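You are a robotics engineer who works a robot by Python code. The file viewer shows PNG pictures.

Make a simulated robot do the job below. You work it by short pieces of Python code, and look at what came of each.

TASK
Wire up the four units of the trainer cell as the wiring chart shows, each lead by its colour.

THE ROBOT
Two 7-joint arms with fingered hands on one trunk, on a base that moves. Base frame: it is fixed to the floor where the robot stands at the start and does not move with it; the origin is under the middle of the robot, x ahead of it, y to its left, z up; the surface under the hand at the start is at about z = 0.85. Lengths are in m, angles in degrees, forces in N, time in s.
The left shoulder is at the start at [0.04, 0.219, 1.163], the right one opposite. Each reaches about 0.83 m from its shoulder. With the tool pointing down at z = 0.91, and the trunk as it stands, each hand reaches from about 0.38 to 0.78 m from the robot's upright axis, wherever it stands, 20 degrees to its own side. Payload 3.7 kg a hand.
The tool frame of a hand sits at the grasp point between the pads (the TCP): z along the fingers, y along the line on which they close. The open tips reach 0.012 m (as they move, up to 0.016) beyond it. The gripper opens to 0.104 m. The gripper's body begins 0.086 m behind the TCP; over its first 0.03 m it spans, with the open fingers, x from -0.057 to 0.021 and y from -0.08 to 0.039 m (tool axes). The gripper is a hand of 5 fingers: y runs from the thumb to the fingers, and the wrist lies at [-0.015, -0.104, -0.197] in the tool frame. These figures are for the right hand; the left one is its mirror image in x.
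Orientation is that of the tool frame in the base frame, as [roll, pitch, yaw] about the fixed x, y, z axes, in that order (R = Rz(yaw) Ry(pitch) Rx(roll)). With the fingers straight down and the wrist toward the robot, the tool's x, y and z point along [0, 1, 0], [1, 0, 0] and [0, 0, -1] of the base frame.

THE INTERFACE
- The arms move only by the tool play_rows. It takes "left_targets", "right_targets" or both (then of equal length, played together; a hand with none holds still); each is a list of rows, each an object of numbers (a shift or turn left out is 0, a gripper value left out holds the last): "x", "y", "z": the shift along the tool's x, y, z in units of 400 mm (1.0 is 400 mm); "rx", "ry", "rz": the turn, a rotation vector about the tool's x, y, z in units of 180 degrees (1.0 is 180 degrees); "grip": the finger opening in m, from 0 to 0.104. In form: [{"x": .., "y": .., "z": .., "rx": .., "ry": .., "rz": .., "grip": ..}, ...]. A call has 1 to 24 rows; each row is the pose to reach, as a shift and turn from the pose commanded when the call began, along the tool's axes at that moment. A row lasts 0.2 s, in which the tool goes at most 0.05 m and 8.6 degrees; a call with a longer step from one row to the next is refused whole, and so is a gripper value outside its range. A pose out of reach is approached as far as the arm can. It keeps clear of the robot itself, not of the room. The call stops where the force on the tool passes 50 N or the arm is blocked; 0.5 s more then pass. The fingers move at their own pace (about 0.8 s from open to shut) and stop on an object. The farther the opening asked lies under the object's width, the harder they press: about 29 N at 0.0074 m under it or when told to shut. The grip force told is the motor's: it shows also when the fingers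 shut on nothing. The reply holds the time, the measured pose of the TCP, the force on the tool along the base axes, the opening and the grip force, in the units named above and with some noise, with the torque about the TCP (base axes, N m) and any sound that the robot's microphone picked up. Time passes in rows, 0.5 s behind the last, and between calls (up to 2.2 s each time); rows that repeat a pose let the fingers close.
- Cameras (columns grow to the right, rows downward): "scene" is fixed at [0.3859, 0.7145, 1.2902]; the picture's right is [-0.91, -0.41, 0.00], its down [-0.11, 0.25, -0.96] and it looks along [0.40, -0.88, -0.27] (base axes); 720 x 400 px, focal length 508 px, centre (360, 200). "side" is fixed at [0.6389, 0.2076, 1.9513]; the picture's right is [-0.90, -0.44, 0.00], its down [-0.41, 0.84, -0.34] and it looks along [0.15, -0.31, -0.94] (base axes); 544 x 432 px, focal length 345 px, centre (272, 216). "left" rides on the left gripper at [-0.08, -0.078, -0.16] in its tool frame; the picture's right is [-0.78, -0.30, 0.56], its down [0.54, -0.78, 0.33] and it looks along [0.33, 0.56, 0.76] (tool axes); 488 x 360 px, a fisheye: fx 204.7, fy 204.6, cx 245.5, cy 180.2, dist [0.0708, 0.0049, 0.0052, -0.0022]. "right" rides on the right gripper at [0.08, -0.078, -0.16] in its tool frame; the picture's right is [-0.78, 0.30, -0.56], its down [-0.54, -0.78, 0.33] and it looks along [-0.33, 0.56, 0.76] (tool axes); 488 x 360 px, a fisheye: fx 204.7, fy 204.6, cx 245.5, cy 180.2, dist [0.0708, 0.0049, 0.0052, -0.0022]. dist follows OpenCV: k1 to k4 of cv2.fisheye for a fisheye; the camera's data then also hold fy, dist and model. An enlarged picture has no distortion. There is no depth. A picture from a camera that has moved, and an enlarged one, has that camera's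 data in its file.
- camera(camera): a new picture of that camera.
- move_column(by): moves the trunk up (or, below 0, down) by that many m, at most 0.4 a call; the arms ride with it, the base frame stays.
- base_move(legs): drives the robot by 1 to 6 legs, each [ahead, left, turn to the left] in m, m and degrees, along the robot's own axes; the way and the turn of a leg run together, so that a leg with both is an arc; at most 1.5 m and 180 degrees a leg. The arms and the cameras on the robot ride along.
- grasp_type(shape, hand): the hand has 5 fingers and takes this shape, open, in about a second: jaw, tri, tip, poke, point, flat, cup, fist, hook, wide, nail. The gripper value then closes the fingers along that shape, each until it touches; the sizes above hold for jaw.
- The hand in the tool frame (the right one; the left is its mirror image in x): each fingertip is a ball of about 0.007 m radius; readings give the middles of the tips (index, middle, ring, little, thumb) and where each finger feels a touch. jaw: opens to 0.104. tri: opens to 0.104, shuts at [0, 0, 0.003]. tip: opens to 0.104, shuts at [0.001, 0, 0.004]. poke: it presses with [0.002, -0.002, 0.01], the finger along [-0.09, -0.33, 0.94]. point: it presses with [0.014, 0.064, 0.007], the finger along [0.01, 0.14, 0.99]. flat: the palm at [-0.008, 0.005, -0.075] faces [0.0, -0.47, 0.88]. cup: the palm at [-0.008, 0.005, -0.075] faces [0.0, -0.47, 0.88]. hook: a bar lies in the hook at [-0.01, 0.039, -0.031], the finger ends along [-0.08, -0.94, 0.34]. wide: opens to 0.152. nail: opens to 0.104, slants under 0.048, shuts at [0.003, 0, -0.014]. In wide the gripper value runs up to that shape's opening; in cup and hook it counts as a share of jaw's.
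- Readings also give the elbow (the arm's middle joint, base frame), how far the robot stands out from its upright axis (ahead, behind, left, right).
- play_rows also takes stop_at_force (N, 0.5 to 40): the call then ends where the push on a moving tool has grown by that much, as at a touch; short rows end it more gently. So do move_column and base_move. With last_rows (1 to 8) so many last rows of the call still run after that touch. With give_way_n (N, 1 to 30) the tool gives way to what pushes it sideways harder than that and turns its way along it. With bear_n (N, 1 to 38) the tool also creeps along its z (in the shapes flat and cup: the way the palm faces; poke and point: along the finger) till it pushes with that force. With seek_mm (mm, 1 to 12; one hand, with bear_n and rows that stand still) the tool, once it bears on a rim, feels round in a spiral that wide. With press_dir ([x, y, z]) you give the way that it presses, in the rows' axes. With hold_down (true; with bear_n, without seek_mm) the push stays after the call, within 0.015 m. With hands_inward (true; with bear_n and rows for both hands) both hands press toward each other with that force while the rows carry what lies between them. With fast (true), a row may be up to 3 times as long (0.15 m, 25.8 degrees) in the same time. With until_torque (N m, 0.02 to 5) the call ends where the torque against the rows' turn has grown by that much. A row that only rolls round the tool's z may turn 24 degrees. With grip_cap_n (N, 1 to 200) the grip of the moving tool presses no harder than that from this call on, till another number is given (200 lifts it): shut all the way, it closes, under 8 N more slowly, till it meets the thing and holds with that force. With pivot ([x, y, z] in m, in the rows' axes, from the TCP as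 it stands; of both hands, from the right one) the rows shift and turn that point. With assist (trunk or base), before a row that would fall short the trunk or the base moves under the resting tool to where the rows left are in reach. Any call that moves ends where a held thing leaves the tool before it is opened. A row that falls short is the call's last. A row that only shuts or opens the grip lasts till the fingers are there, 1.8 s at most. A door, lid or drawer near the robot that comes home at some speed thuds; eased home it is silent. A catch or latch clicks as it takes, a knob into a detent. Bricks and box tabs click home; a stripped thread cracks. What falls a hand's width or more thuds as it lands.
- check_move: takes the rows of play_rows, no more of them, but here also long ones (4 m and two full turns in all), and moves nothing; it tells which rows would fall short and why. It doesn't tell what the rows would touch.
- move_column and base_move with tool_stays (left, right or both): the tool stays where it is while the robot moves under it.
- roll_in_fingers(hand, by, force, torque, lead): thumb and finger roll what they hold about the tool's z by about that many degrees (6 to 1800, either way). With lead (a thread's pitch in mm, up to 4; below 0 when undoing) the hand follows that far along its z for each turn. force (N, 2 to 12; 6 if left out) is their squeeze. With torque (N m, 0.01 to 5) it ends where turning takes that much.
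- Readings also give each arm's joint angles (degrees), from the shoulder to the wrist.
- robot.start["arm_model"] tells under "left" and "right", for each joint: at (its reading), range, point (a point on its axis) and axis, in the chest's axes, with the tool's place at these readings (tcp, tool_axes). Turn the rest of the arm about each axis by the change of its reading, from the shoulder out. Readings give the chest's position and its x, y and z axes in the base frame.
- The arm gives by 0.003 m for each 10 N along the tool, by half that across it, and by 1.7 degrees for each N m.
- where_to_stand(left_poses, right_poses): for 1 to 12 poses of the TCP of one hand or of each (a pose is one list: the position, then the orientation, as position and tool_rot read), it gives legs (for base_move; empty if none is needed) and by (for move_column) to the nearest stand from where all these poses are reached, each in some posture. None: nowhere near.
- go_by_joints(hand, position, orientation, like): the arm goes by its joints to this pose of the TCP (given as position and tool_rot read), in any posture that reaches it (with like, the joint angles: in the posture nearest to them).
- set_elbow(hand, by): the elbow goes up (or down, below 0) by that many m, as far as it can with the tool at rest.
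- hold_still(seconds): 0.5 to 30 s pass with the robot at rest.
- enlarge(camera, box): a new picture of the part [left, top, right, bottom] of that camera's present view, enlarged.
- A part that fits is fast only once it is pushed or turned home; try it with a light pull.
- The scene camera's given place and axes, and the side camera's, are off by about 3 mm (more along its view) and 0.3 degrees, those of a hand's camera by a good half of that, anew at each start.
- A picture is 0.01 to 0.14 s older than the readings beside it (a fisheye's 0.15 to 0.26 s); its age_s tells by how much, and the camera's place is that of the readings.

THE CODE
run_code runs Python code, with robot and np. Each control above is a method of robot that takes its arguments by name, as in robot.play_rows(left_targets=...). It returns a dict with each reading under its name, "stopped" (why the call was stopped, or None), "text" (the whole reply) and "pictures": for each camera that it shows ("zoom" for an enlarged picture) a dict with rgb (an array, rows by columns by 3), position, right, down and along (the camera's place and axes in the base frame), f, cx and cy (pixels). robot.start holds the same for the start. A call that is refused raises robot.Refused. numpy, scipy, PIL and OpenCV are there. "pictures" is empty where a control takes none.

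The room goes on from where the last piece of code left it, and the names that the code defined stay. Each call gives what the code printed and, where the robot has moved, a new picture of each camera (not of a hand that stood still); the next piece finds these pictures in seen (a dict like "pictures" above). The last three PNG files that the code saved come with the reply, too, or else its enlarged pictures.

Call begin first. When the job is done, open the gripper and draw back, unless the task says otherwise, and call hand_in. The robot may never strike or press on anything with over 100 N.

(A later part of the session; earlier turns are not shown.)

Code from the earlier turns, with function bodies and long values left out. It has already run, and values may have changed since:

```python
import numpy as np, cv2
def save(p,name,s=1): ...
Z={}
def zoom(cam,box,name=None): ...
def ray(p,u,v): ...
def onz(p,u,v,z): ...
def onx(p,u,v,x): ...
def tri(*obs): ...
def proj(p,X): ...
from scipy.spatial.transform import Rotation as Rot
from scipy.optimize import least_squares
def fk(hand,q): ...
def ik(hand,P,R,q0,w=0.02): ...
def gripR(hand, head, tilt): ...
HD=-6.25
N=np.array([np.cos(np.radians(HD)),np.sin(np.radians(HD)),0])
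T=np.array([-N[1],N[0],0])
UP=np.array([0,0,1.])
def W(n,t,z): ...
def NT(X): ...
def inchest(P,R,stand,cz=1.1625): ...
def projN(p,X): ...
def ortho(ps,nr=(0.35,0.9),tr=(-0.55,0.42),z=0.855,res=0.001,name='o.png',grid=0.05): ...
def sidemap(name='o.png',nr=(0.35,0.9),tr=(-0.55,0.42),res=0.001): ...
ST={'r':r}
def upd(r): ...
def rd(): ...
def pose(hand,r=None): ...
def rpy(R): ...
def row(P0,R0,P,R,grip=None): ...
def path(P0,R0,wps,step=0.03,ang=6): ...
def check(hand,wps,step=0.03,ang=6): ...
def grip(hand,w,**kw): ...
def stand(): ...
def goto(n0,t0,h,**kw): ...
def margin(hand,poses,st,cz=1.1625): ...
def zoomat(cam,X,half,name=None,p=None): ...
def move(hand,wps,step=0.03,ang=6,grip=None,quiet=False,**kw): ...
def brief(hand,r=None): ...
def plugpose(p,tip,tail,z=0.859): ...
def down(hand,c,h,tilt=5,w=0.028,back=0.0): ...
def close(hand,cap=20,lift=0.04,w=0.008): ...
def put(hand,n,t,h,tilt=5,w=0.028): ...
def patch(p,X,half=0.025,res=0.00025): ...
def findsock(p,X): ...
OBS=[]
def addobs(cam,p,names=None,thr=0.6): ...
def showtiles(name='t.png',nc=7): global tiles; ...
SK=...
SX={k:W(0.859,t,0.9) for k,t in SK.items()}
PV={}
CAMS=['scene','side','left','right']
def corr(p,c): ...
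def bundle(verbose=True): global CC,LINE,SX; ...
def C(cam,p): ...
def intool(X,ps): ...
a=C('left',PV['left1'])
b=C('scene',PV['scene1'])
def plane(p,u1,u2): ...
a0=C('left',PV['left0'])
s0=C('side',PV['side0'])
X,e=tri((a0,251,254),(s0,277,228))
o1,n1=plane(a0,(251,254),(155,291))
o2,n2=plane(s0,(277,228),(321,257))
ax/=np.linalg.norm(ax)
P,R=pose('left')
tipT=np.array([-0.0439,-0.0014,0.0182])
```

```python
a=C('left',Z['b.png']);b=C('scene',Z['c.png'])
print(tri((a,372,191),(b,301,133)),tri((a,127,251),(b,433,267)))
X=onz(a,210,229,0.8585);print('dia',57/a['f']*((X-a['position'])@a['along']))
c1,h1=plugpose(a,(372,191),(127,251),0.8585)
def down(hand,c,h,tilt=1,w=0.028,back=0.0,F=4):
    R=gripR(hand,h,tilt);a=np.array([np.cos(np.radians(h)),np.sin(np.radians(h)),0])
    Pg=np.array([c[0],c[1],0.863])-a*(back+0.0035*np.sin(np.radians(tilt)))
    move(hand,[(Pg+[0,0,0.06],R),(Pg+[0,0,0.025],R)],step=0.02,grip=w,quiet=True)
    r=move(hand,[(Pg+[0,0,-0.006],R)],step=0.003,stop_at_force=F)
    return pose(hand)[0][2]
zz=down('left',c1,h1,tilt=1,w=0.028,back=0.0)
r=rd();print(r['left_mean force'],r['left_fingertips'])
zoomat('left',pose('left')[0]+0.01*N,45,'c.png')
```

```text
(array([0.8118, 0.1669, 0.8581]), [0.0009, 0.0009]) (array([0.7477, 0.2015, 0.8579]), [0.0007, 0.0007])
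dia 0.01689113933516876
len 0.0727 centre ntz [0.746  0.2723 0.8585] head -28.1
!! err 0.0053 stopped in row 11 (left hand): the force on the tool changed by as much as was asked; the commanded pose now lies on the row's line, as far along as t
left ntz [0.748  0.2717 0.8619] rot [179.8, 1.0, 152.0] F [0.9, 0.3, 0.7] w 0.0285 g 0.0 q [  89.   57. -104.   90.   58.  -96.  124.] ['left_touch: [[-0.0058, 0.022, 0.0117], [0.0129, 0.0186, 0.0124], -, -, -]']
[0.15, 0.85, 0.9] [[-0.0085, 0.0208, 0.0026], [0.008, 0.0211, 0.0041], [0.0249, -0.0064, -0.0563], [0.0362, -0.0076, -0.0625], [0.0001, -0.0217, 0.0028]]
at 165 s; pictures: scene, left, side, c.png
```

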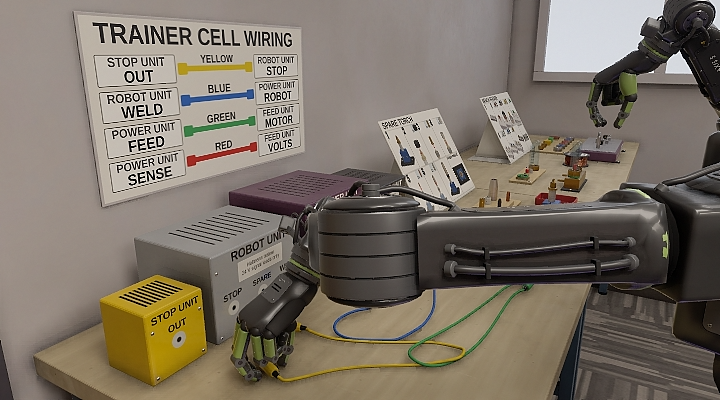

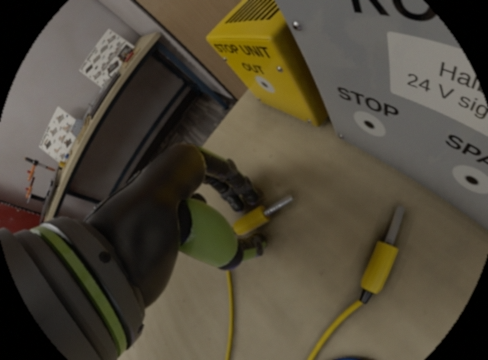

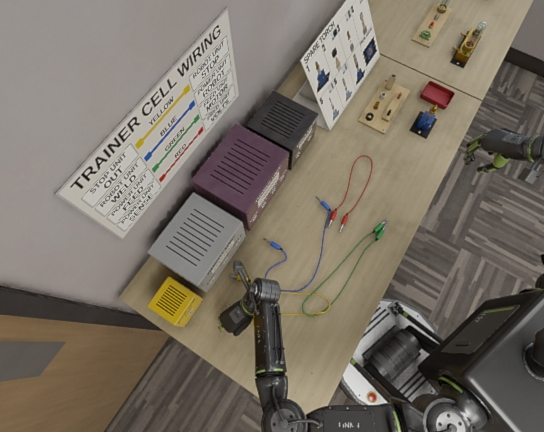

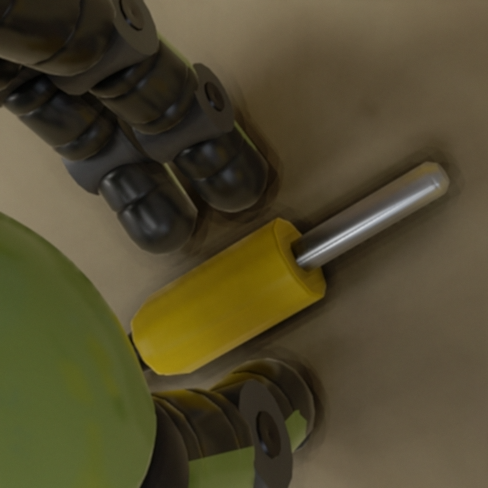

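```python
a=C('left',Z['c.png']);ps=pose('left')
for q in [(443,173),(300,256),(143,347)]: print(intool(onz(a,*q,0.858),ps))
P,R=ps
fr=intool(onz(a,300,256,0.858),ps)
dx=fr[0]+0.0185
print('shift',dx)
P2=P+R[:,0]*dx+R[:,1]*fr[1];P2[2]=P[2]
move('left',[(P2+[0,0,0.001],R),(P2+[0,0,-0.0012],R)],step=0.002)
grip('left',0.008,grip_cap_n=18);print(ST['r']['left_fingertips'])
P,R=pose('left')
move('left',[(P+[0,0,0.012],R)],step=0.004)
rd();brief('left');print(ST['r']['left_fingertips'])
P,R=pose('left');PV['poseA']=(P,R)
PV['leftA']=zoomat('left',P-0.025*R[:,0],40,'b.png')
```

```text
[-0.0457 -0.0027  0.0047]
[-0.0164 -0.0027  0.0042]
[ 0.0195 -0.0025  0.0036]
shift 0.002061523638500748
left ntz [0.7454 0.2705 0.8628] rot [179.8, 1.0, 152.1] F [0.5, 1.3, 1.8] w 0.0269 g 0.0 q [  89.   57. -103.   91.   58.  -96.  125.] ['left_touch: [[-0.0076, 0.0221, 0.0122], -, -, -, [-0.0043, -0.0242, 0.0117]]']
left ntz [0.7452 0.2686 0.863 ] rot [-179.9, 1.0, 152.1] F [0.8, 0.9, 2.1] w 0.0114 g 15.5 q [  89.   57. -103.   91.   58.  -96.  125.] ['left_touch: [[-0.009, 0.0062, 0.0041], [0.0098, 0.0089, 0.008], -, -, [-0.0014, -0.0114, 0.0057]]']
[[-0.0088, 0.0122, 0.0034], [0.008, 0.0122, 0.0043], [0.025, -0.0071, -0.0546], [0.0362, -0.0076, -0.0625], [0.0006, -0.0148, 0.0035]]
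left ntz [0.7425 0.2701 0.8738] rot [-179.9, 1.0, 152.1] F [0.1, -0.2, -1.2] w 0.011 g 12.3 q [  90.   57. -103.   92.   58.  -97.  124.] ['left_touch: [[-0.0081, 0.0061, 0.004], [0.0092, 0.0071, 0.0044], -, -, [-0.0006, -0.0088, 0.0026]]']
left ntz [0.7426 0.2702 0.8737] rot [-179.9, 1.0, 152.1] F [-0.2, 0.1, 0.1] w 0.0109 g 11.9 q [  90.   57. -103.   92.   58.  -97.  124.] ['left_touch: [[-0.0089, 0.0057, 0.0036], [0.0088, 0.007, 0.0044], -, -, [0.0, -0.0083, 0.0028]]']
[[-0.0077, 0.011, 0.0047], [0.0091, 0.0108, 0.0043], [0.0252, -0.0043, -0.065], [0.0366, -0.0051, -0.0693], [-0.0002, -0.0138, 0.0028]]
at 169 s; pictures: scene, left, side, b.png
```

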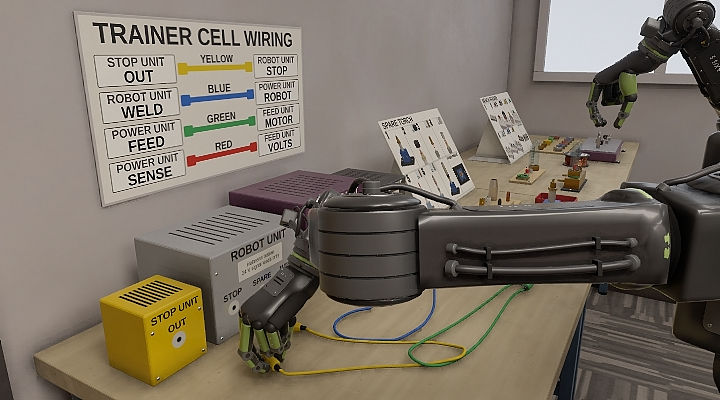

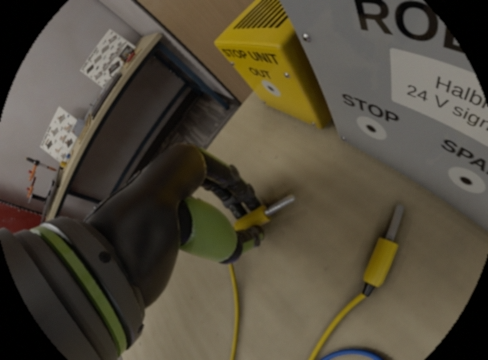

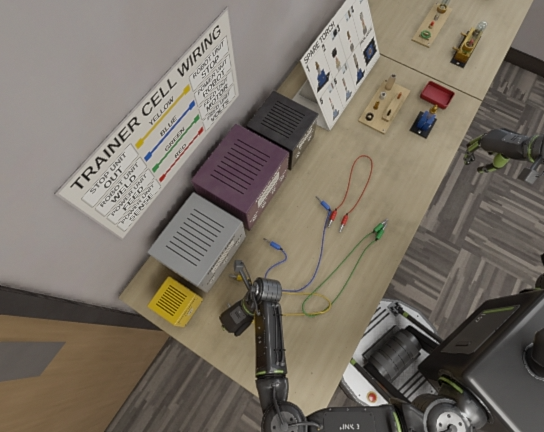

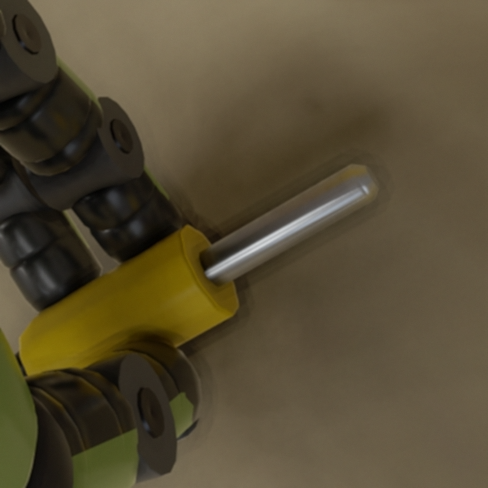

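```python
move('left',[(W(0.74,0.28,0.895),gripR('left',6,22))],step=0.015);rd();brief('left')
def pinviews(hand='left',other='scene'):
    P,R=pose(hand);PV['pose']=(P,R);f=-R[:,0] if hand=='left' else R[:,0]
    PV['a']=C(hand,zoomat(hand,P+0.022*f,41,'b.png'));PV['b']=C(other,zoomat(other,P+0.022*f,34 if other=='scene' else 36,'c.png'))
pinviews()
```

```text
left ntz [0.7422 0.2808 0.8937] rot [179.9, 22.0, -174.5] F [-0.3, -0.3, 0.7] w 0.0117 g 12.8 q [  86.   56.  -98.   94.   56. -108.  165.] ['left_touch: [[-0.008, 0.006, 0.0029], [0.0089, 0.0073, 0.0038], -, -, [0.0009, -0.0086, 0.0031]]']
left ntz [0.7422 0.2808 0.8936] rot [179.7, 22.1, -174.5] F [0.8, 0.2, 0.2] w 0.0117 g 12.8 q [  86.   56.  -98.   94.   56. -108.  165.] ['left_touch: [[-0.0078, 0.0062, 0.0028], [0.0089, 0.0071, 0.0041], -, -, [0.0013, -0.0091, 0.003]]']
at 171 s; pictures: scene, left, side, b.png, c.png
```

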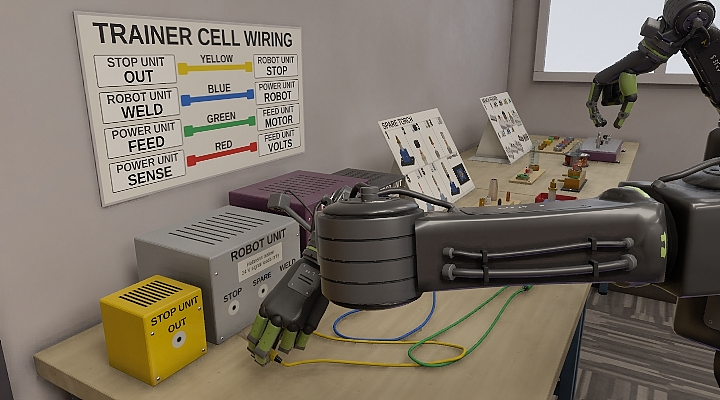

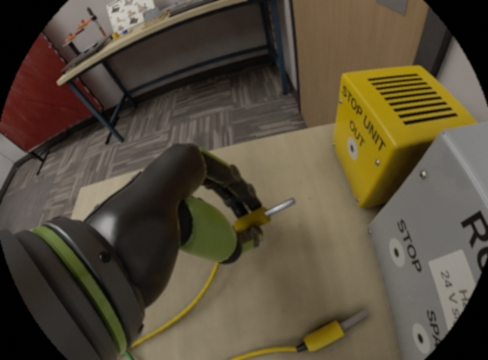

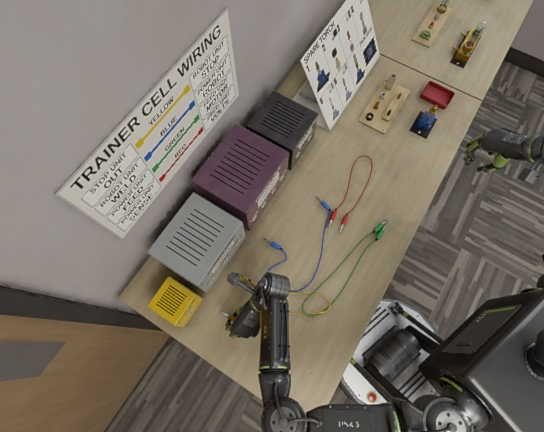

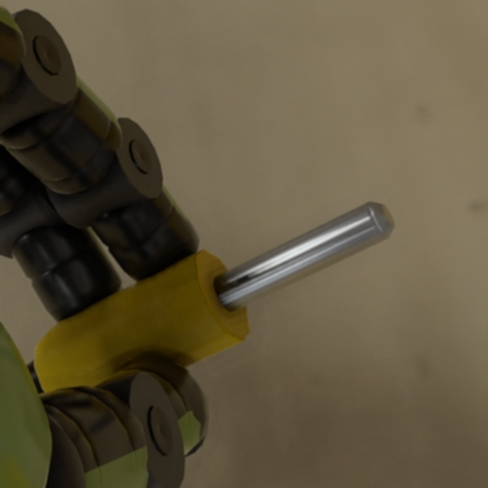

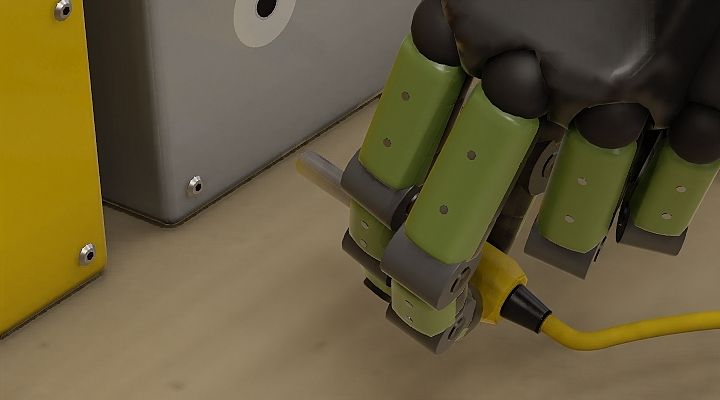

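```python
def pinfit(a1,a2,b1,b2,a=None,b=None,ps=None):
    a=a or PV['a'];b=b or PV['b'];ps=ps or PV['pose']
    X,e=tri((a,*a1),(b,*b1));o1,n1=plane(a,a1,a2);o2,n2=plane(b,b1,b2)
    ax=np.cross(n1,n2);ax/=np.linalg.norm(ax);tp=intool(X,ps);ax=ps[1].T@ax
    if ax@tp<0:ax=-ax
    print('tip',tp,e,'axis',ax,'pitch %.1f yaw %.1f'%(np.degrees(np.arcsin(ax[2])),np.degrees(np.arcsin(ax[1]))),'at x=0',tp-ax*tp[0]/ax[0])
    return tp,ax
tipT,axT=pinfit((385,217),(224,293),(301,163),(546,322))
```

```text
tip [-0.0439 -0.0061  0.005 ] [0.0002, 0.0002] axis [-0.9962 -0.0833  0.025 ] pitch 1.4 yaw -4.8 at x=0 [ 0.     -0.0025  0.0039]
at 171 s; pictures: none, as the robot has not moved
```

```python
def sockdir():
    a=np.radians(HD)+LINE[2];return np.array([np.cos(a),np.sin(a),0])
def alignR(hand,axT):
    d=sockdir();R0=gripR(hand,np.degrees(np.arctan2(d[1],d[0])),0)
    # pitch about tool y, then yaw about vertical
    def f(x):
        R=Rot.from_euler('z',x[1]).as_matrix()@R0@Rot.from_euler('y',x[0]).as_matrix();return R@axT-d
    x=least_squares(f,[0,0]).x
    return Rot.from_euler('z',x[1]).as_matrix()@R0@Rot.from_euler('y',x[0]).as_matrix()
def tipto(hand,k,depth,off=(0,0),**kw):
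    R=alignR(hand,axT);X=SX[k]+sockdir()*depth+T*off[0]+UP*off[1]
    return move(hand,[(X-R@tipT,R)],**kw)
def tiprel(hand,k):
    P,R=pose(hand);d=P+R@tipT-SX[k];s=sockdir()
    v=np.array([d@s,d@np.cross(UP,s),d[2]])*1000;print('tip rel (in,left,up) mm',v.round(1));return v
grip('left',0.006,grip_cap_n=18)
tipto('left','OUT',-0.035,step=0.012,ang=4)
tipto('left','OUT',-0.035,step=0.005,quiet=True);rd();tiprel('left','OUT')
P,R=pose('left')
pa=C('left',zoomat('left',P+R@tipT+0.008*N,50,'a.png'))
print('pred tip',proj(pa,P+R@tipT),'pin base',proj(pa,P+R@(tipT-0.029*axT)),'hole',proj(pa,SX['OUT']))
f=findsock(pa,SX['OUT']);print(f[0],f[1],NT(f[3]))
```

```text
left ntz [0.7422 0.2808 0.8937] rot [179.7, 22.1, -174.5] F [0.1, -0.5, -0.3] w 0.0105 g 17.8 q [  86.   56.  -98.   94.   56. -108.  165.] ['left_touch: [[-0.0076, 0.0064, 0.003], [0.008, 0.0065, 0.0039], -, -, [0.0001, -0.0088, 0.0031]]']
left ntz [0.779  0.3324 0.9031] rot [-179.5, 1.3, 178.9] F [-0.3, -0.4, 0.3] w 0.0106 g 17.3 q [  89.   53.  -97.   68.   63. -105.  128.] ['left_touch: [[-0.0087, 0.0059, 0.0044], [0.008, 0.0065, 0.0039], -, -, [-0.0005, -0.0092, 0.0034]]']
tip rel (in,left,up) mm [-36.1  -1.    0.7]
pred tip [189.4181 259.3224] pin base [ 64.6496 317.6465] hole [365.0911 173.1582]
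Traceback (most recent call last):
  File "code45", line 23, in <module>
    f=findsock(pa,SX['OUT']);print(f[0],f[1],NT(f[3]))
                                   ~^^^
TypeError: 'NoneType' object is not subscriptable
at 174 s; pictures: scene, left, side, a.png
```

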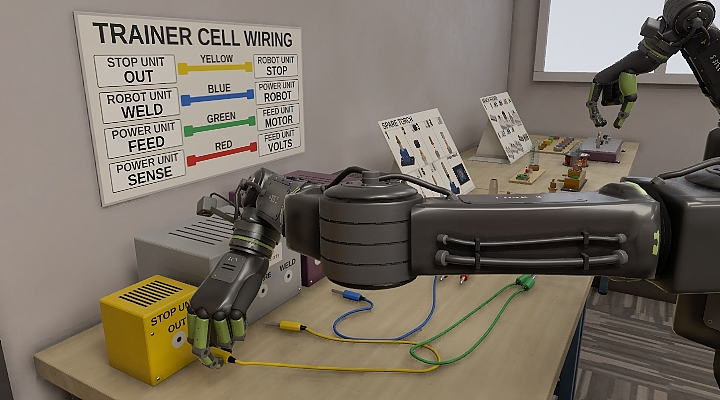

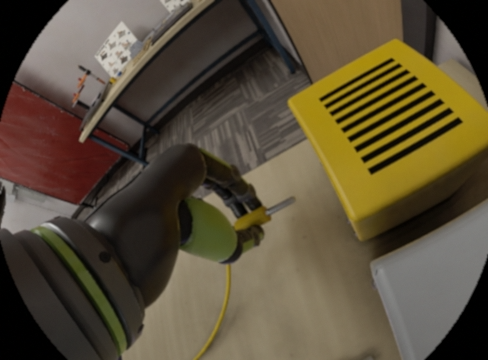

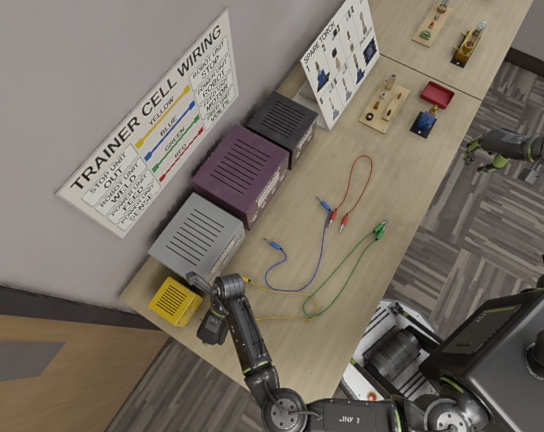

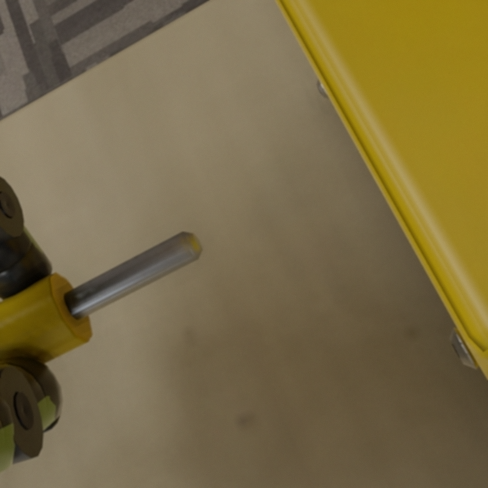

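```python
for i in range(3):
    r=robot.camera(camera='left');p=r['pictures']['left']
    if 'left_position' in r:
        P,R=pose('left',r);print(R.T@(p['position']-P),R.T@p['right'],R.T@p['down'],R.T@p['along'],P)
    else: print(r.keys(),p['position'],p['along'])
MT={}
for h in ('left','right'):
    p=robot.start['pictures'][h];P,R=pose(h,robot.start)
    MT[h]=(R.T@(p['position']-P),R.T@np.c_[p['right'],p['down'],p['along']]);print(MT[h])
print(Z['a.png']['position'],Z['a.png']['along'],p['along'])
P,R=pose('left');print(R.T@(Z['a.png']['position']-P),R.T@Z['a.png']['along'])
P,R=PV['pose'];print(R.T@(Z['b.png']['position']-P),R.T@Z['b.png']['along'])
```

```text
dict_keys(['stopped', 'text', 'taken', 'pictures']) [0.8837 0.1649 1.0655] [-0.3025  0.5659 -0.767 ]
dict_keys(['stopped', 'text', 'taken', 'pictures']) [0.8837 0.1649 1.0655] [-0.3025  0.5659 -0.767 ]
dict_keys(['stopped', 'text', 'taken', 'pictures']) [0.8837 0.1649 1.0655] [-0.3025  0.5659 -0.767 ]
(array([-0.0809, -0.0767, -0.1595]), array([[-0.7759,  0.5369,  0.3312],
       [-0.2998, -0.7758,  0.5553],
       [ 0.5551,  0.3315,  0.7629]]))
(array([ 0.0768, -0.0771, -0.1611]), array([[-0.7775, -0.5347, -0.3312],
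       [ 0.2963, -0.776 ,  0.557 ],
       [-0.5547,  0.3349,  0.7617]]))
[0.8837 0.1649 1.0655] [-0.3025  0.5659 -0.767 ] [ 0.5564 -0.3335 -0.7611]
[-0.0802 -0.0771 -0.1597] [0.3329 0.5541 0.763 ]
[-0.0785 -0.0781 -0.1595] [0.3337 0.5543 0.7625]
at 174 s; pictures: none, as the robot has not moved
```

```python
for i in range(8):
    r=upd(robot.hold_still(seconds=2));p=robot.camera(camera='left')['pictures']['left'];P,R=pose('left')
    print(P,r['left_tool_rot'],'|',p['position'],p['along'],'|',R.T@(p['position']-P),r['left_width'],r['left_grasp_force'])
pa=C('left',zoomat('left',P+R@tipT+0.008*N,50,'a.png'))
```

```text
[0.8091 0.2447 0.9044] [179.7, 1.4, 178.8] | [0.8837 0.1648 1.0656] [-0.3023  0.5659 -0.7671] | [-0.0802 -0.0775 -0.1597] 0.0106 17.4
[0.8091 0.2447 0.9044] [179.7, 1.4, 178.8] | [0.8837 0.1648 1.0655] [-0.3023  0.5659 -0.767 ] | [-0.0802 -0.0775 -0.1596] 0.011 18.0
[0.8091 0.2447 0.9044] [179.7, 1.4, 178.8] | [0.8837 0.1648 1.0656] [-0.3023  0.5659 -0.767 ] | [-0.0802 -0.0775 -0.1597] 0.0111 18.2
[0.8091 0.2447 0.9044] [179.7, 1.4, 178.8] | [0.8837 0.1648 1.0656] [-0.3023  0.5659 -0.7671] | [-0.0802 -0.0775 -0.1597] 0.0111 17.7
[0.8091 0.2447 0.9044] [179.7, 1.4, 178.8] | [0.8837 0.1648 1.0656] [-0.3023  0.5659 -0.7671] | [-0.0802 -0.0775 -0.1597] 0.0111 18.0
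[0.8091 0.2447 0.9044] [179.7, 1.4, 178.8] | [0.8837 0.1648 1.0656] [-0.3023  0.5659 -0.767 ] | [-0.0802 -0.0775 -0.1597] 0.0111 17.6
[0.8091 0.2447 0.9044] [179.7, 1.4, 178.8] | [0.8837 0.1648 1.0656] [-0.3023  0.5659 -0.767 ] | [-0.0802 -0.0775 -0.1597] 0.011 17.9
[0.8091 0.2447 0.9044] [179.7, 1.4, 178.8] | [0.8837 0.1648 1.0656] [-0.3023  0.5659 -0.7671] | [-0.0802 -0.0775 -0.1597] 0.0111 18.0
at 190 s; pictures: scene, side, a.png
```

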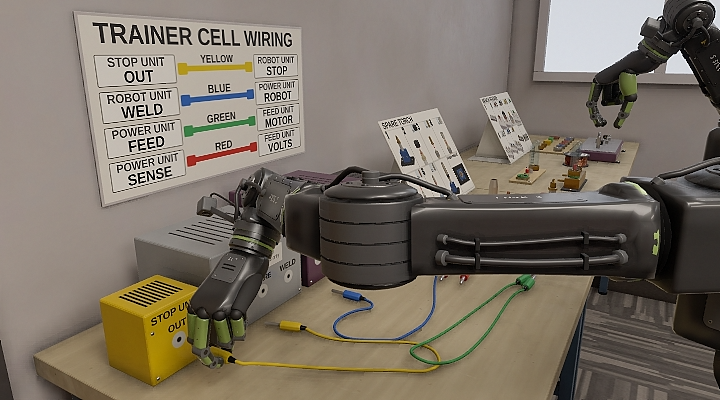

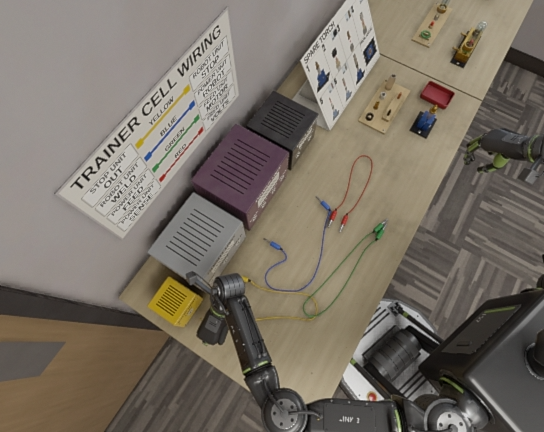

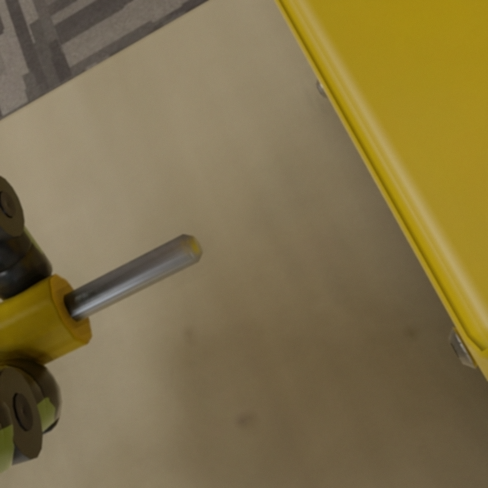

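```python
def orth(M):
    U,_,Vt=np.linalg.svd(M);return U@Vt
Ml=orth(np.array([[-0.7765,0.536,0.3325],[-0.298,-0.776,0.5555],[0.555,0.333,0.7625]]))
MT={'left':(np.array([-0.08,-0.078,-0.16]),Ml),'right':(np.array([0.08,-0.078,-0.16]),np.diag([-1,1,1])@Ml@np.diag([-1,1,1]))}
print(MT['right'][1])
def pose_p(hand,p):
    R=orth(np.c_[p['right'],p['down'],p['along']])@MT[hand][1].T
    return np.array(p['position'])-R@MT[hand][0],R
pose_r=pose
def posec(hand): return pose_p(hand,robot.camera(camera=hand)['pictures'][hand])
tipT,axT=pinfit((385,217),(224,293),(301,163),(546,322),ps=pose_p('left',Z['b.png']))
P,R=pose_p('left',Z['a.png']);print('pred',proj(pa,P+R@tipT),proj(pa,P+R@(tipT-0.029*axT)),'seen (195,247),(75,304)')
P0,R0=posec('left');Q0_=pose_r('left')[0]
for i in range(5):
    upd(robot.play_rows(left_targets=[{'x':-0.003/0.4}]*2))
    P,R=posec('left');print(R0.T@(P-P0)*1000,np.degrees(Rot.from_matrix(R0.T@R).as_rotvec()),'|',R0.T@(pose_r('left')[0]-Q0_)*1000,ST['r']['left_tool_rot'])
```

```text
[[-0.7765 -0.5357 -0.3319]
 [ 0.2979 -0.7762  0.5557]
 [-0.5553  0.3326  0.7623]]
tip [-0.0458 -0.0058  0.0044] [0.0002, 0.0002] axis [-0.9962 -0.0835  0.023 ] pitch 1.3 yaw -4.8 at x=0 [ 0.     -0.002   0.0034]
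pred [195.0699 250.2207] [ 69.9584 309.3061] seen (195,247),(75,304)
[-3.042  -0.1329  0.9922] [-0.0662 -0.0817 -0.0507] | [-2.9829  0.3574  0.474 ] [179.8, 1.4, 178.8]
[-6.0214 -0.9459 -0.3809] [0.0774 0.0195 0.0341] | [-5.5042  0.6129 -0.5642] [179.8, 1.3, 178.8]
[-9.2038 -0.953   0.335 ] [ 0.0778 -0.0038 -0.1592] | [-8.5863  1.3738 -0.3858] [179.8, 1.6, 178.9]
[-11.9833   0.0336   0.8104] [ 0.0007  0.1394 -0.1505] | [-12.6706   1.0505   0.6113] [179.7, 1.4, 178.8]
[-16.3146  -0.9611   0.7901] [ 0.0358  0.0376 -0.0622] | [-15.8315  -1.2843   0.0748] [179.8, 1.5, 178.8]
at 193 s; pictures: scene, left, side
```

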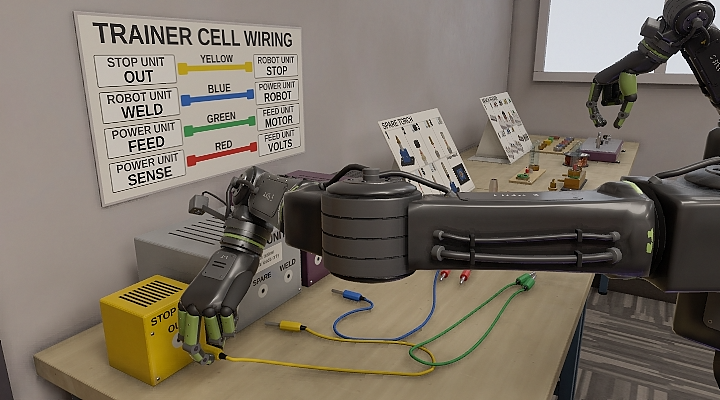

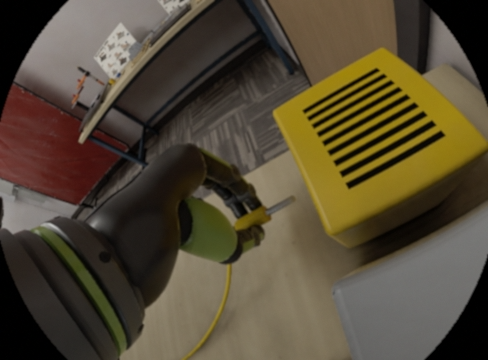

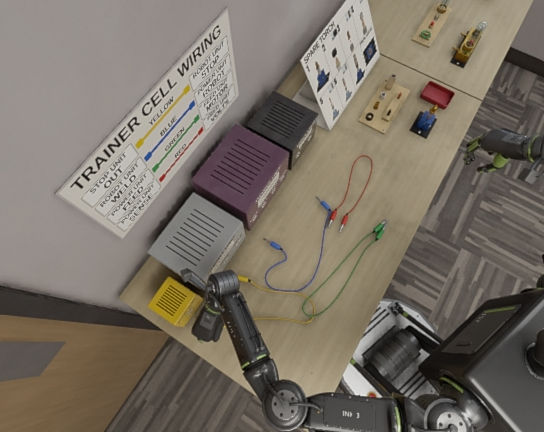

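```python
tipT=tipT+[0,0.0005,0]
def posem(hand):
    P1,R1=pose_r(hand);P2,R2=posec(hand)
    return (P1+P2)/2,Rot.from_matrix([R1,R2]).mean().as_matrix()
EST={}
def fine(hand,P,R,n=2,first=False,**kw):
    # short move from a filtered pose estimate
    if first or hand not in EST: EST[hand]=list(posem(hand))+[1]
    P0,R0,k=EST[hand]
    rows=[row(P0,R0,p_,r_) for p_,r_ in path(P0,R0,[(P,R)],kw.pop('step',0.004),2)]
    r=upd(robot.play_rows(**{hand+'_targets':rows},**kw))
    Pm,Rm=posem(hand)
    if r['stopped'] or np.linalg.norm(Pm-P)>0.003: EST[hand]=[Pm,Rm,1]
    else:
        g=1/(min(k,4)+1);EST[hand]=[P+(Pm-P)*g,R@Rot.from_rotvec(Rot.from_matrix(R.T@Rm).as_rotvec()*g).as_matrix(),k+1]
    return r
def rel(P,R,k):
    d=P+R@tipT-SX[k];s=sockdir();return (np.array([d@s,d@np.cross(UP,s),d[2]])*1000).round(1)
def tipfine(hand,k,depth,off=(0,0),**kw):
    R=alignR(hand,axT);X=SX[k]+sockdir()*depth+T*off[0]+UP*off[1]
    r=fine(hand,X-R@tipT,R,**kw)
    F=np.array(r[hand+'_ft_force'])
    print('depth cmd %.1f'%(depth*1000),'meas',rel(*posem(hand),k),'est',rel(*EST[hand][:2],k),'F',NT(F).round(1),'g',r[hand+'_grasp_force'],(r['stopped'] or '')[:60],[l for l in r['text'].split('\n') if 'heard' in l])
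    return r
tipfine('left','OUT',-0.016,first=True)
for d in (-0.012,-0.009,-0.006,-0.004): tipfine('left','OUT',d)
r=tipfine('left','OUT',0.008,step=0.001,stop_at_force=4)
P,R=pose('left')
zoomat('left',P+R@tipT,50,'a.png');zoomat('scene',SX['OUT'],45,'b.png');zoomat('side',SX['OUT'],36,'c.png')
```

```text
depth cmd -16.0 meas [-16.2   1.8  -0.2] est [-16.1   0.9  -0.1] F [-0.4  0.3 -0.6] g 17.8  []
depth cmd -12.0 meas [-12.9   0.8   0.3] est [-12.3   0.3   0.1] F [-0.5  0.2 -0.9] g 17.7  []
depth cmd -9.0 meas [-8.9  0.9  0.7] est [-9.   0.2  0.2] F [-0.7  0.5 -0.4] g 18.2  []
depth cmd -6.0 meas [-6.7 -0.4 -0.7] est [-6.1 -0.1 -0.1] F [ 0.2  0.2 -0.2] g 18.1  []
depth cmd -4.0 meas [-4.5 -0.7 -0.9] est [-4.1 -0.1 -0.2] F [ 0.7 -0.4  0.1] g 18.1  []
depth cmd 8.0 meas [7.7 0.4 0.4] est [7.9 0.1 0.1] F [-0.  -0.6  0.1] g 16.1  []
at 199 s; pictures: scene, left, side, a.png, b.png, c.png
```

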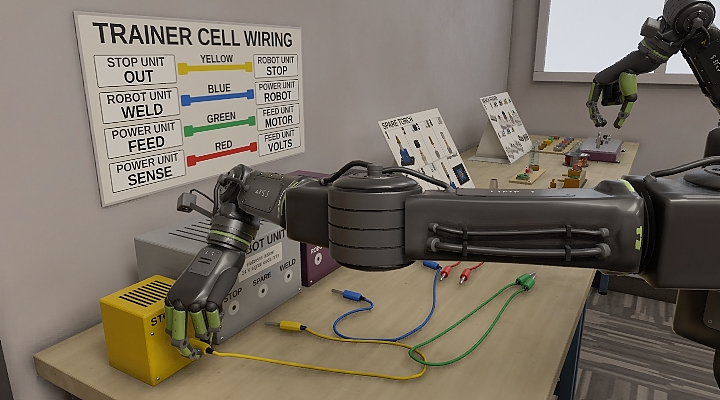

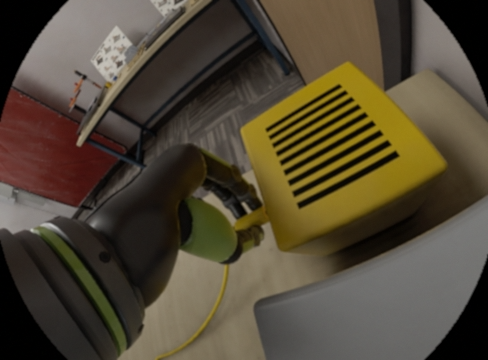

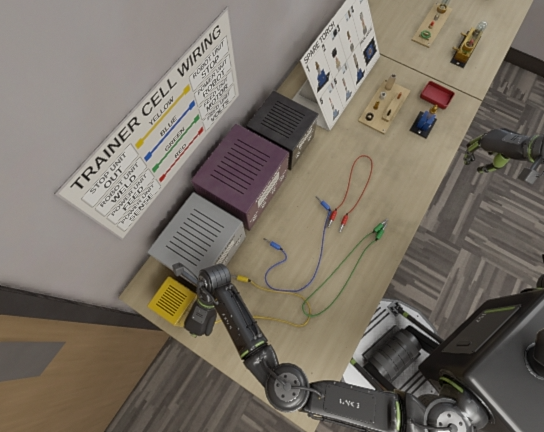

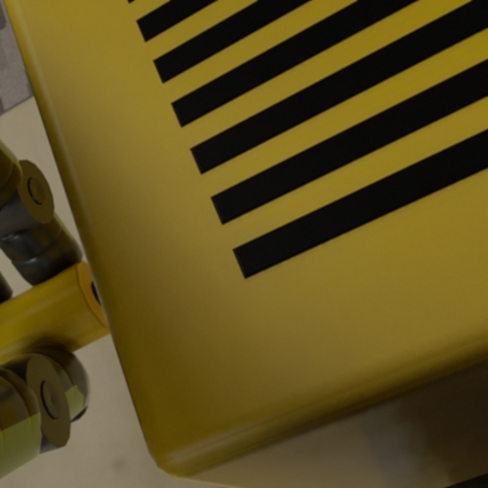

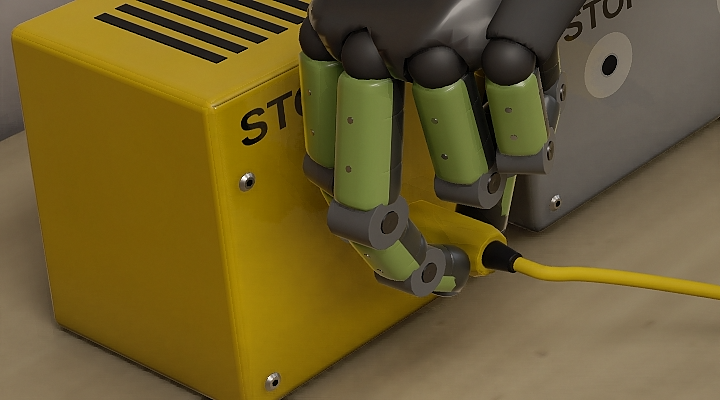

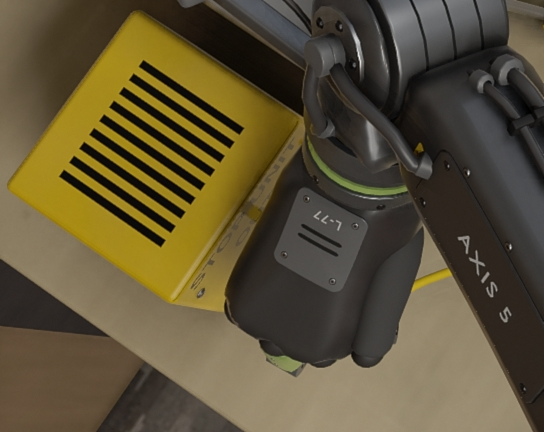

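```python
for d in (0.013,0.017,0.020,0.023,0.026):
    r=tipfine('left','OUT',d,step=0.001,stop_at_force=8)
    if r['stopped']:break
brief('left');print(rd()['left_mean force'])
P,R=pose('left')
zoomat('left',P,45,'a.png');zoomat('scene',SX['OUT'],45,'b.png');zoomat('side',SX['OUT'],36,'c.png')
```

```text
depth cmd 13.0 meas [11.6  0.7 -0.6] est [12.7  0.1 -0.1] F [-3.5 -0.5  0.2] g 17.0  []
depth cmd 17.0 meas [16.  -0.2 -0.1] est [16.8 -0.  -0. ] F [-2.8 -0.1  0.3] g 15.9  []
depth cmd 20.0 meas [17.6  0.1  0.5] est [19.5  0.   0.1] F [-5.   0.5  0.5] g 16.5  []
depth cmd 23.0 meas [20.4  0.2  0. ] est [22.5  0.   0. ] F [-7.9 -0.5  0.7] g 19.0  []
depth cmd 26.0 meas [24.   1.  -0.3] est [25.6  0.2 -0.1] F [-10.3   0.5   0.8] g 18.1  []
left ntz [0.8362 0.3328 0.9027] rot [-179.9, 1.2, 178.9] F [-10.2, 1.6, 0.8] w 0.0109 g 18.1 q [ 88.  39. -96.  39.  61. -99. 115.] ['left_touch: [[-0.0079, 0.0048, 0.003], [0.0102, 0.0071, 0.0042], -, -, [0.0017, -0.0104, 0.0032]]']
[-9.61, 1.32, 0.34]
at 207 s; pictures: scene, left, side, a.png, b.png, c.png
```

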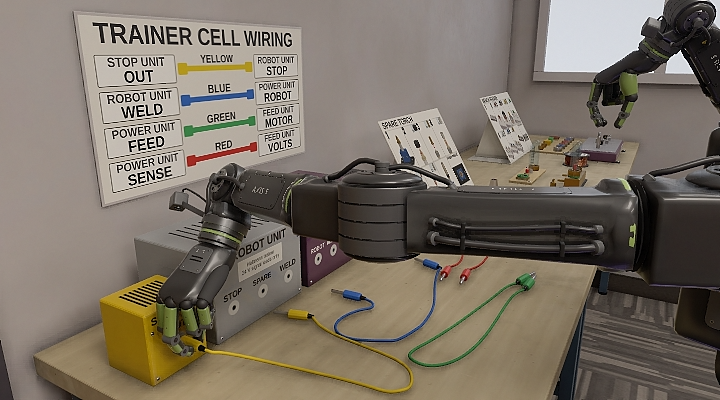

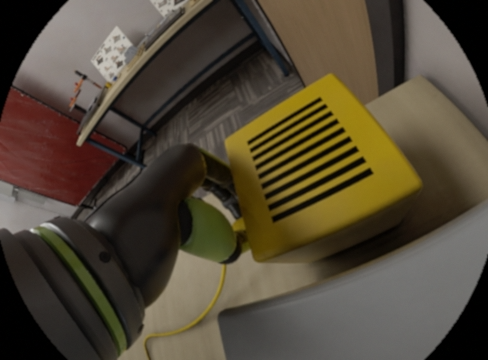

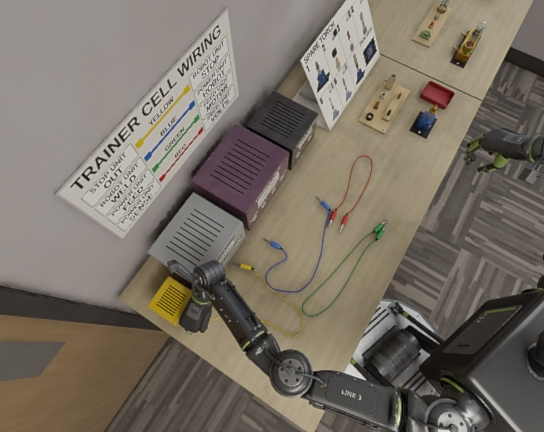

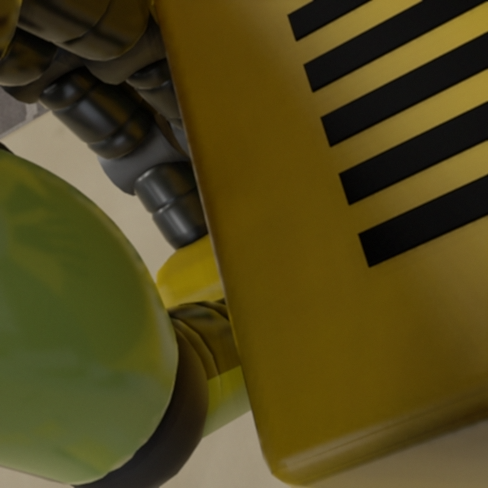

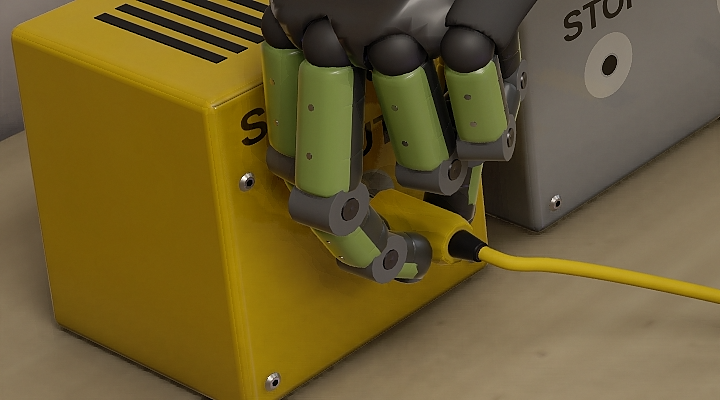

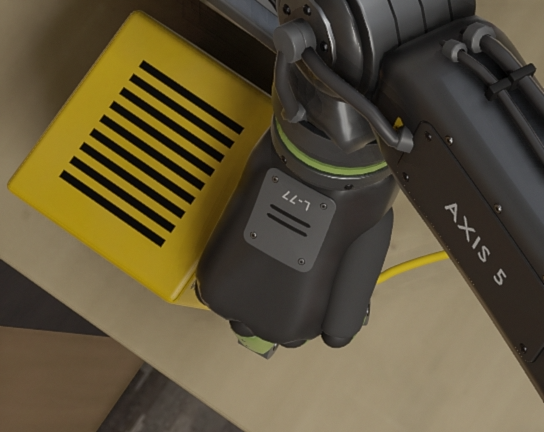

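```python
print(ST['r']['left_moment'],ST['r']['left_fingertips'])
def lean(hand,R,deg): return R@Rot.from_euler('y',(-deg if hand=='left' else deg),degrees=True).as_matrix()
def push(hand,d,deg=0,F=8):
    P,R,k=EST[hand]
    R2=lean(hand,R,deg);g=np.array([0,0,0.0035])
    P2=P+R@g-R2@g+sockdir()*d
    r=upd(robot.play_rows(**{hand+'_targets':[row(P,R,p_,r_) for p_,r_ in path(P,R,[(P2,R2)],0.001,1)]},stop_at_force=F))
    EST[hand]=[P2,R2,k] if not r['stopped'] else list(posem(hand))+[1]
    Pm,Rm=posem(hand)
    print('TCP to panel %.1f'%(((SX['OUT']-Pm-Rm@g)@sockdir())*1000),'F',NT(r[hand+'_ft_force']).round(1),'M',NT(r[hand+'_moment']).round(2),'g',r[hand+'_grasp_force'],np.round(np.array(r[hand+'_fingertips'])[[0,1,4]]*1000,1).tolist(),(r['stopped'] or '')[:40],[l for l in r['text'].split('\n') if 'heard' in l])
    return r
print(lean('left',gripR('left',0,0),5)[:,2],lean('right',gripR('right',0,0),5)[:,2])
push('left',0.001,4)
push('left',0.002)
push('left',0.002)
zoomat('scene',SX['OUT'],35,'b.png');zoomat('side',SX['OUT'],36,'c.png')
```

```text
[-0.01, 0.04, 0.02] [[-0.0073, 0.0101, 0.0033], [0.0109, 0.0113, 0.004], [0.0255, -0.004, -0.0649], [0.0366, -0.0051, -0.0693], [0.0023, -0.0151, 0.0028]]
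[ 0.0872  0.     -0.9962] [ 0.0872  0.     -0.9962]
TCP to panel 20.2 F [-8.4  0.5  0.3] M [ 0.    0.06 -0.06] g 17.6 [[-9.1, 10.0, 2.9], [9.2, 10.8, 2.7], [1.3, -14.5, 2.5]]  []
TCP to panel 19.3 F [-10.3   1.    0. ] M [-0.01  0.06 -0.06] g 17.8 [[-9.1, 10.0, 2.9], [9.2, 10.9, 4.3], [1.3, -14.5, 2.5]]  []
TCP to panel 17.8 F [-10.6   0.3   0.5] M [ 0.02  0.04 -0.04] g 17.1 [[-9.1, 10.0, 2.9], [9.2, 10.9, 4.3], [1.3, -14.5, 2.5]]  []
at 210 s; pictures: scene, left, side, b.png, c.png
```

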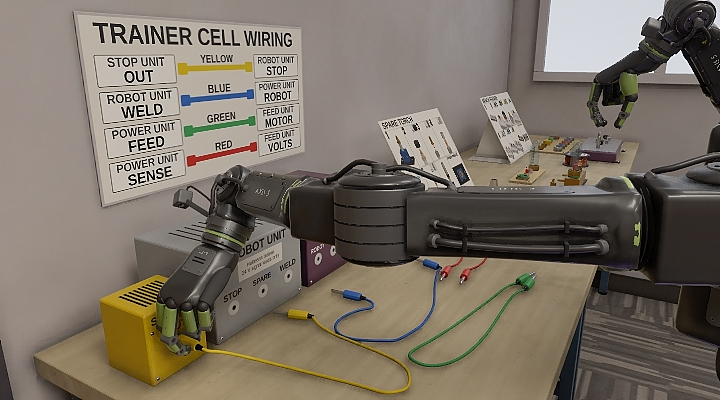

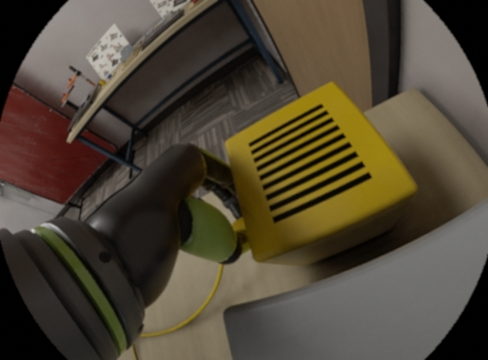

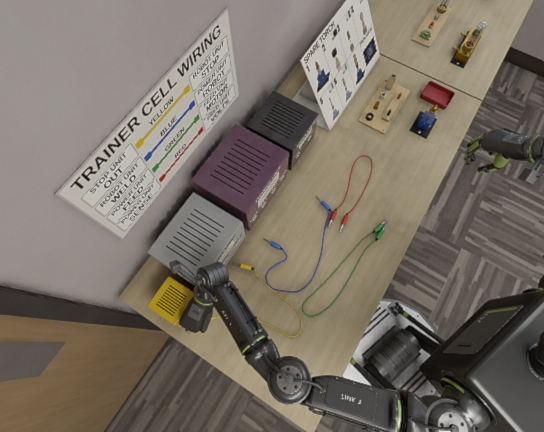

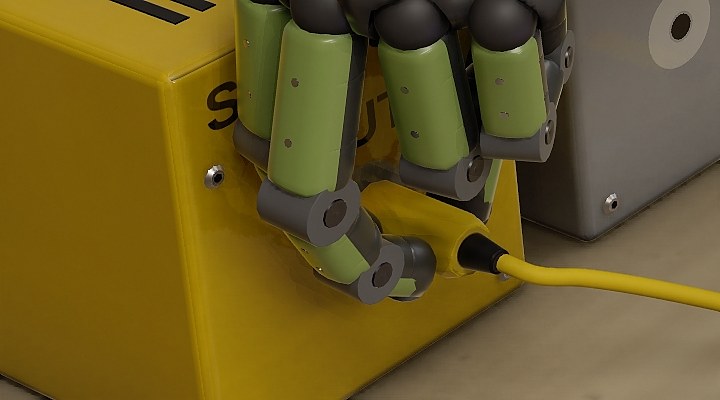

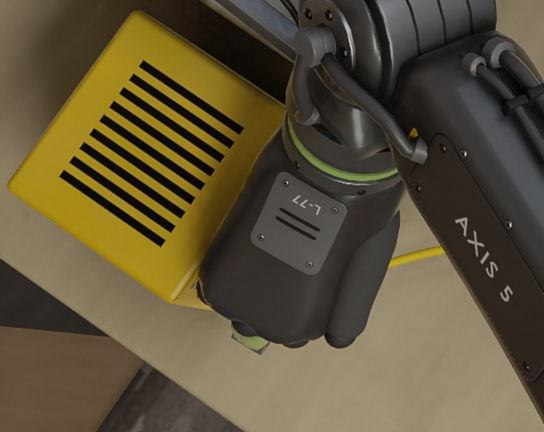

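```python
for i in range(3):
    r=push('left',0.0015,1 if i==0 else 0)
    if NT(r['left_ft_force'])[0]<-15 or r['stopped']:break
brief('left')
zoomat('scene',SX['OUT'],35,'b.png')
```

```text
TCP to panel 14.9 F [-11.5   1.    0.8] M [ 0.01  0.13 -0.04] g 17.4 [[-9.1, 10.0, 2.9], [8.6, 10.6, 3.1], [1.3, -14.5, 2.5]]  ['heard: snap']
TCP to panel 14.6 F [-11.6   1.2   0.7] M [ 0.03  0.08 -0.1 ] g 17.1 [[-7.4, 9.7, 2.8], [8.8, 11.4, 4.1], [1.3, -14.5, 2.5]]  []
TCP to panel 13.9 F [-13.6  -0.5  -0.1] M [-0.01  0.09 -0.06] g 17.2 [[-8.0, 9.7, 3.7], [9.3, 10.6, 3.2], [1.3, -14.5, 2.5]]  []
left ntz [0.8433 0.332  0.9027] rot [179.9, 6.0, 178.7] F [-13.6, 1.0, -0.1] w 0.0102 g 17.2 q [ 87.  41. -95.  44.  58. -96. 120.] ['left_touch: [[-0.0076, 0.005, 0.0033], [0.0093, 0.0072, 0.0032], -, -, [0.0009, -0.0102, 0.0034]]']
at 212 s; pictures: scene, left, side, b.png
```

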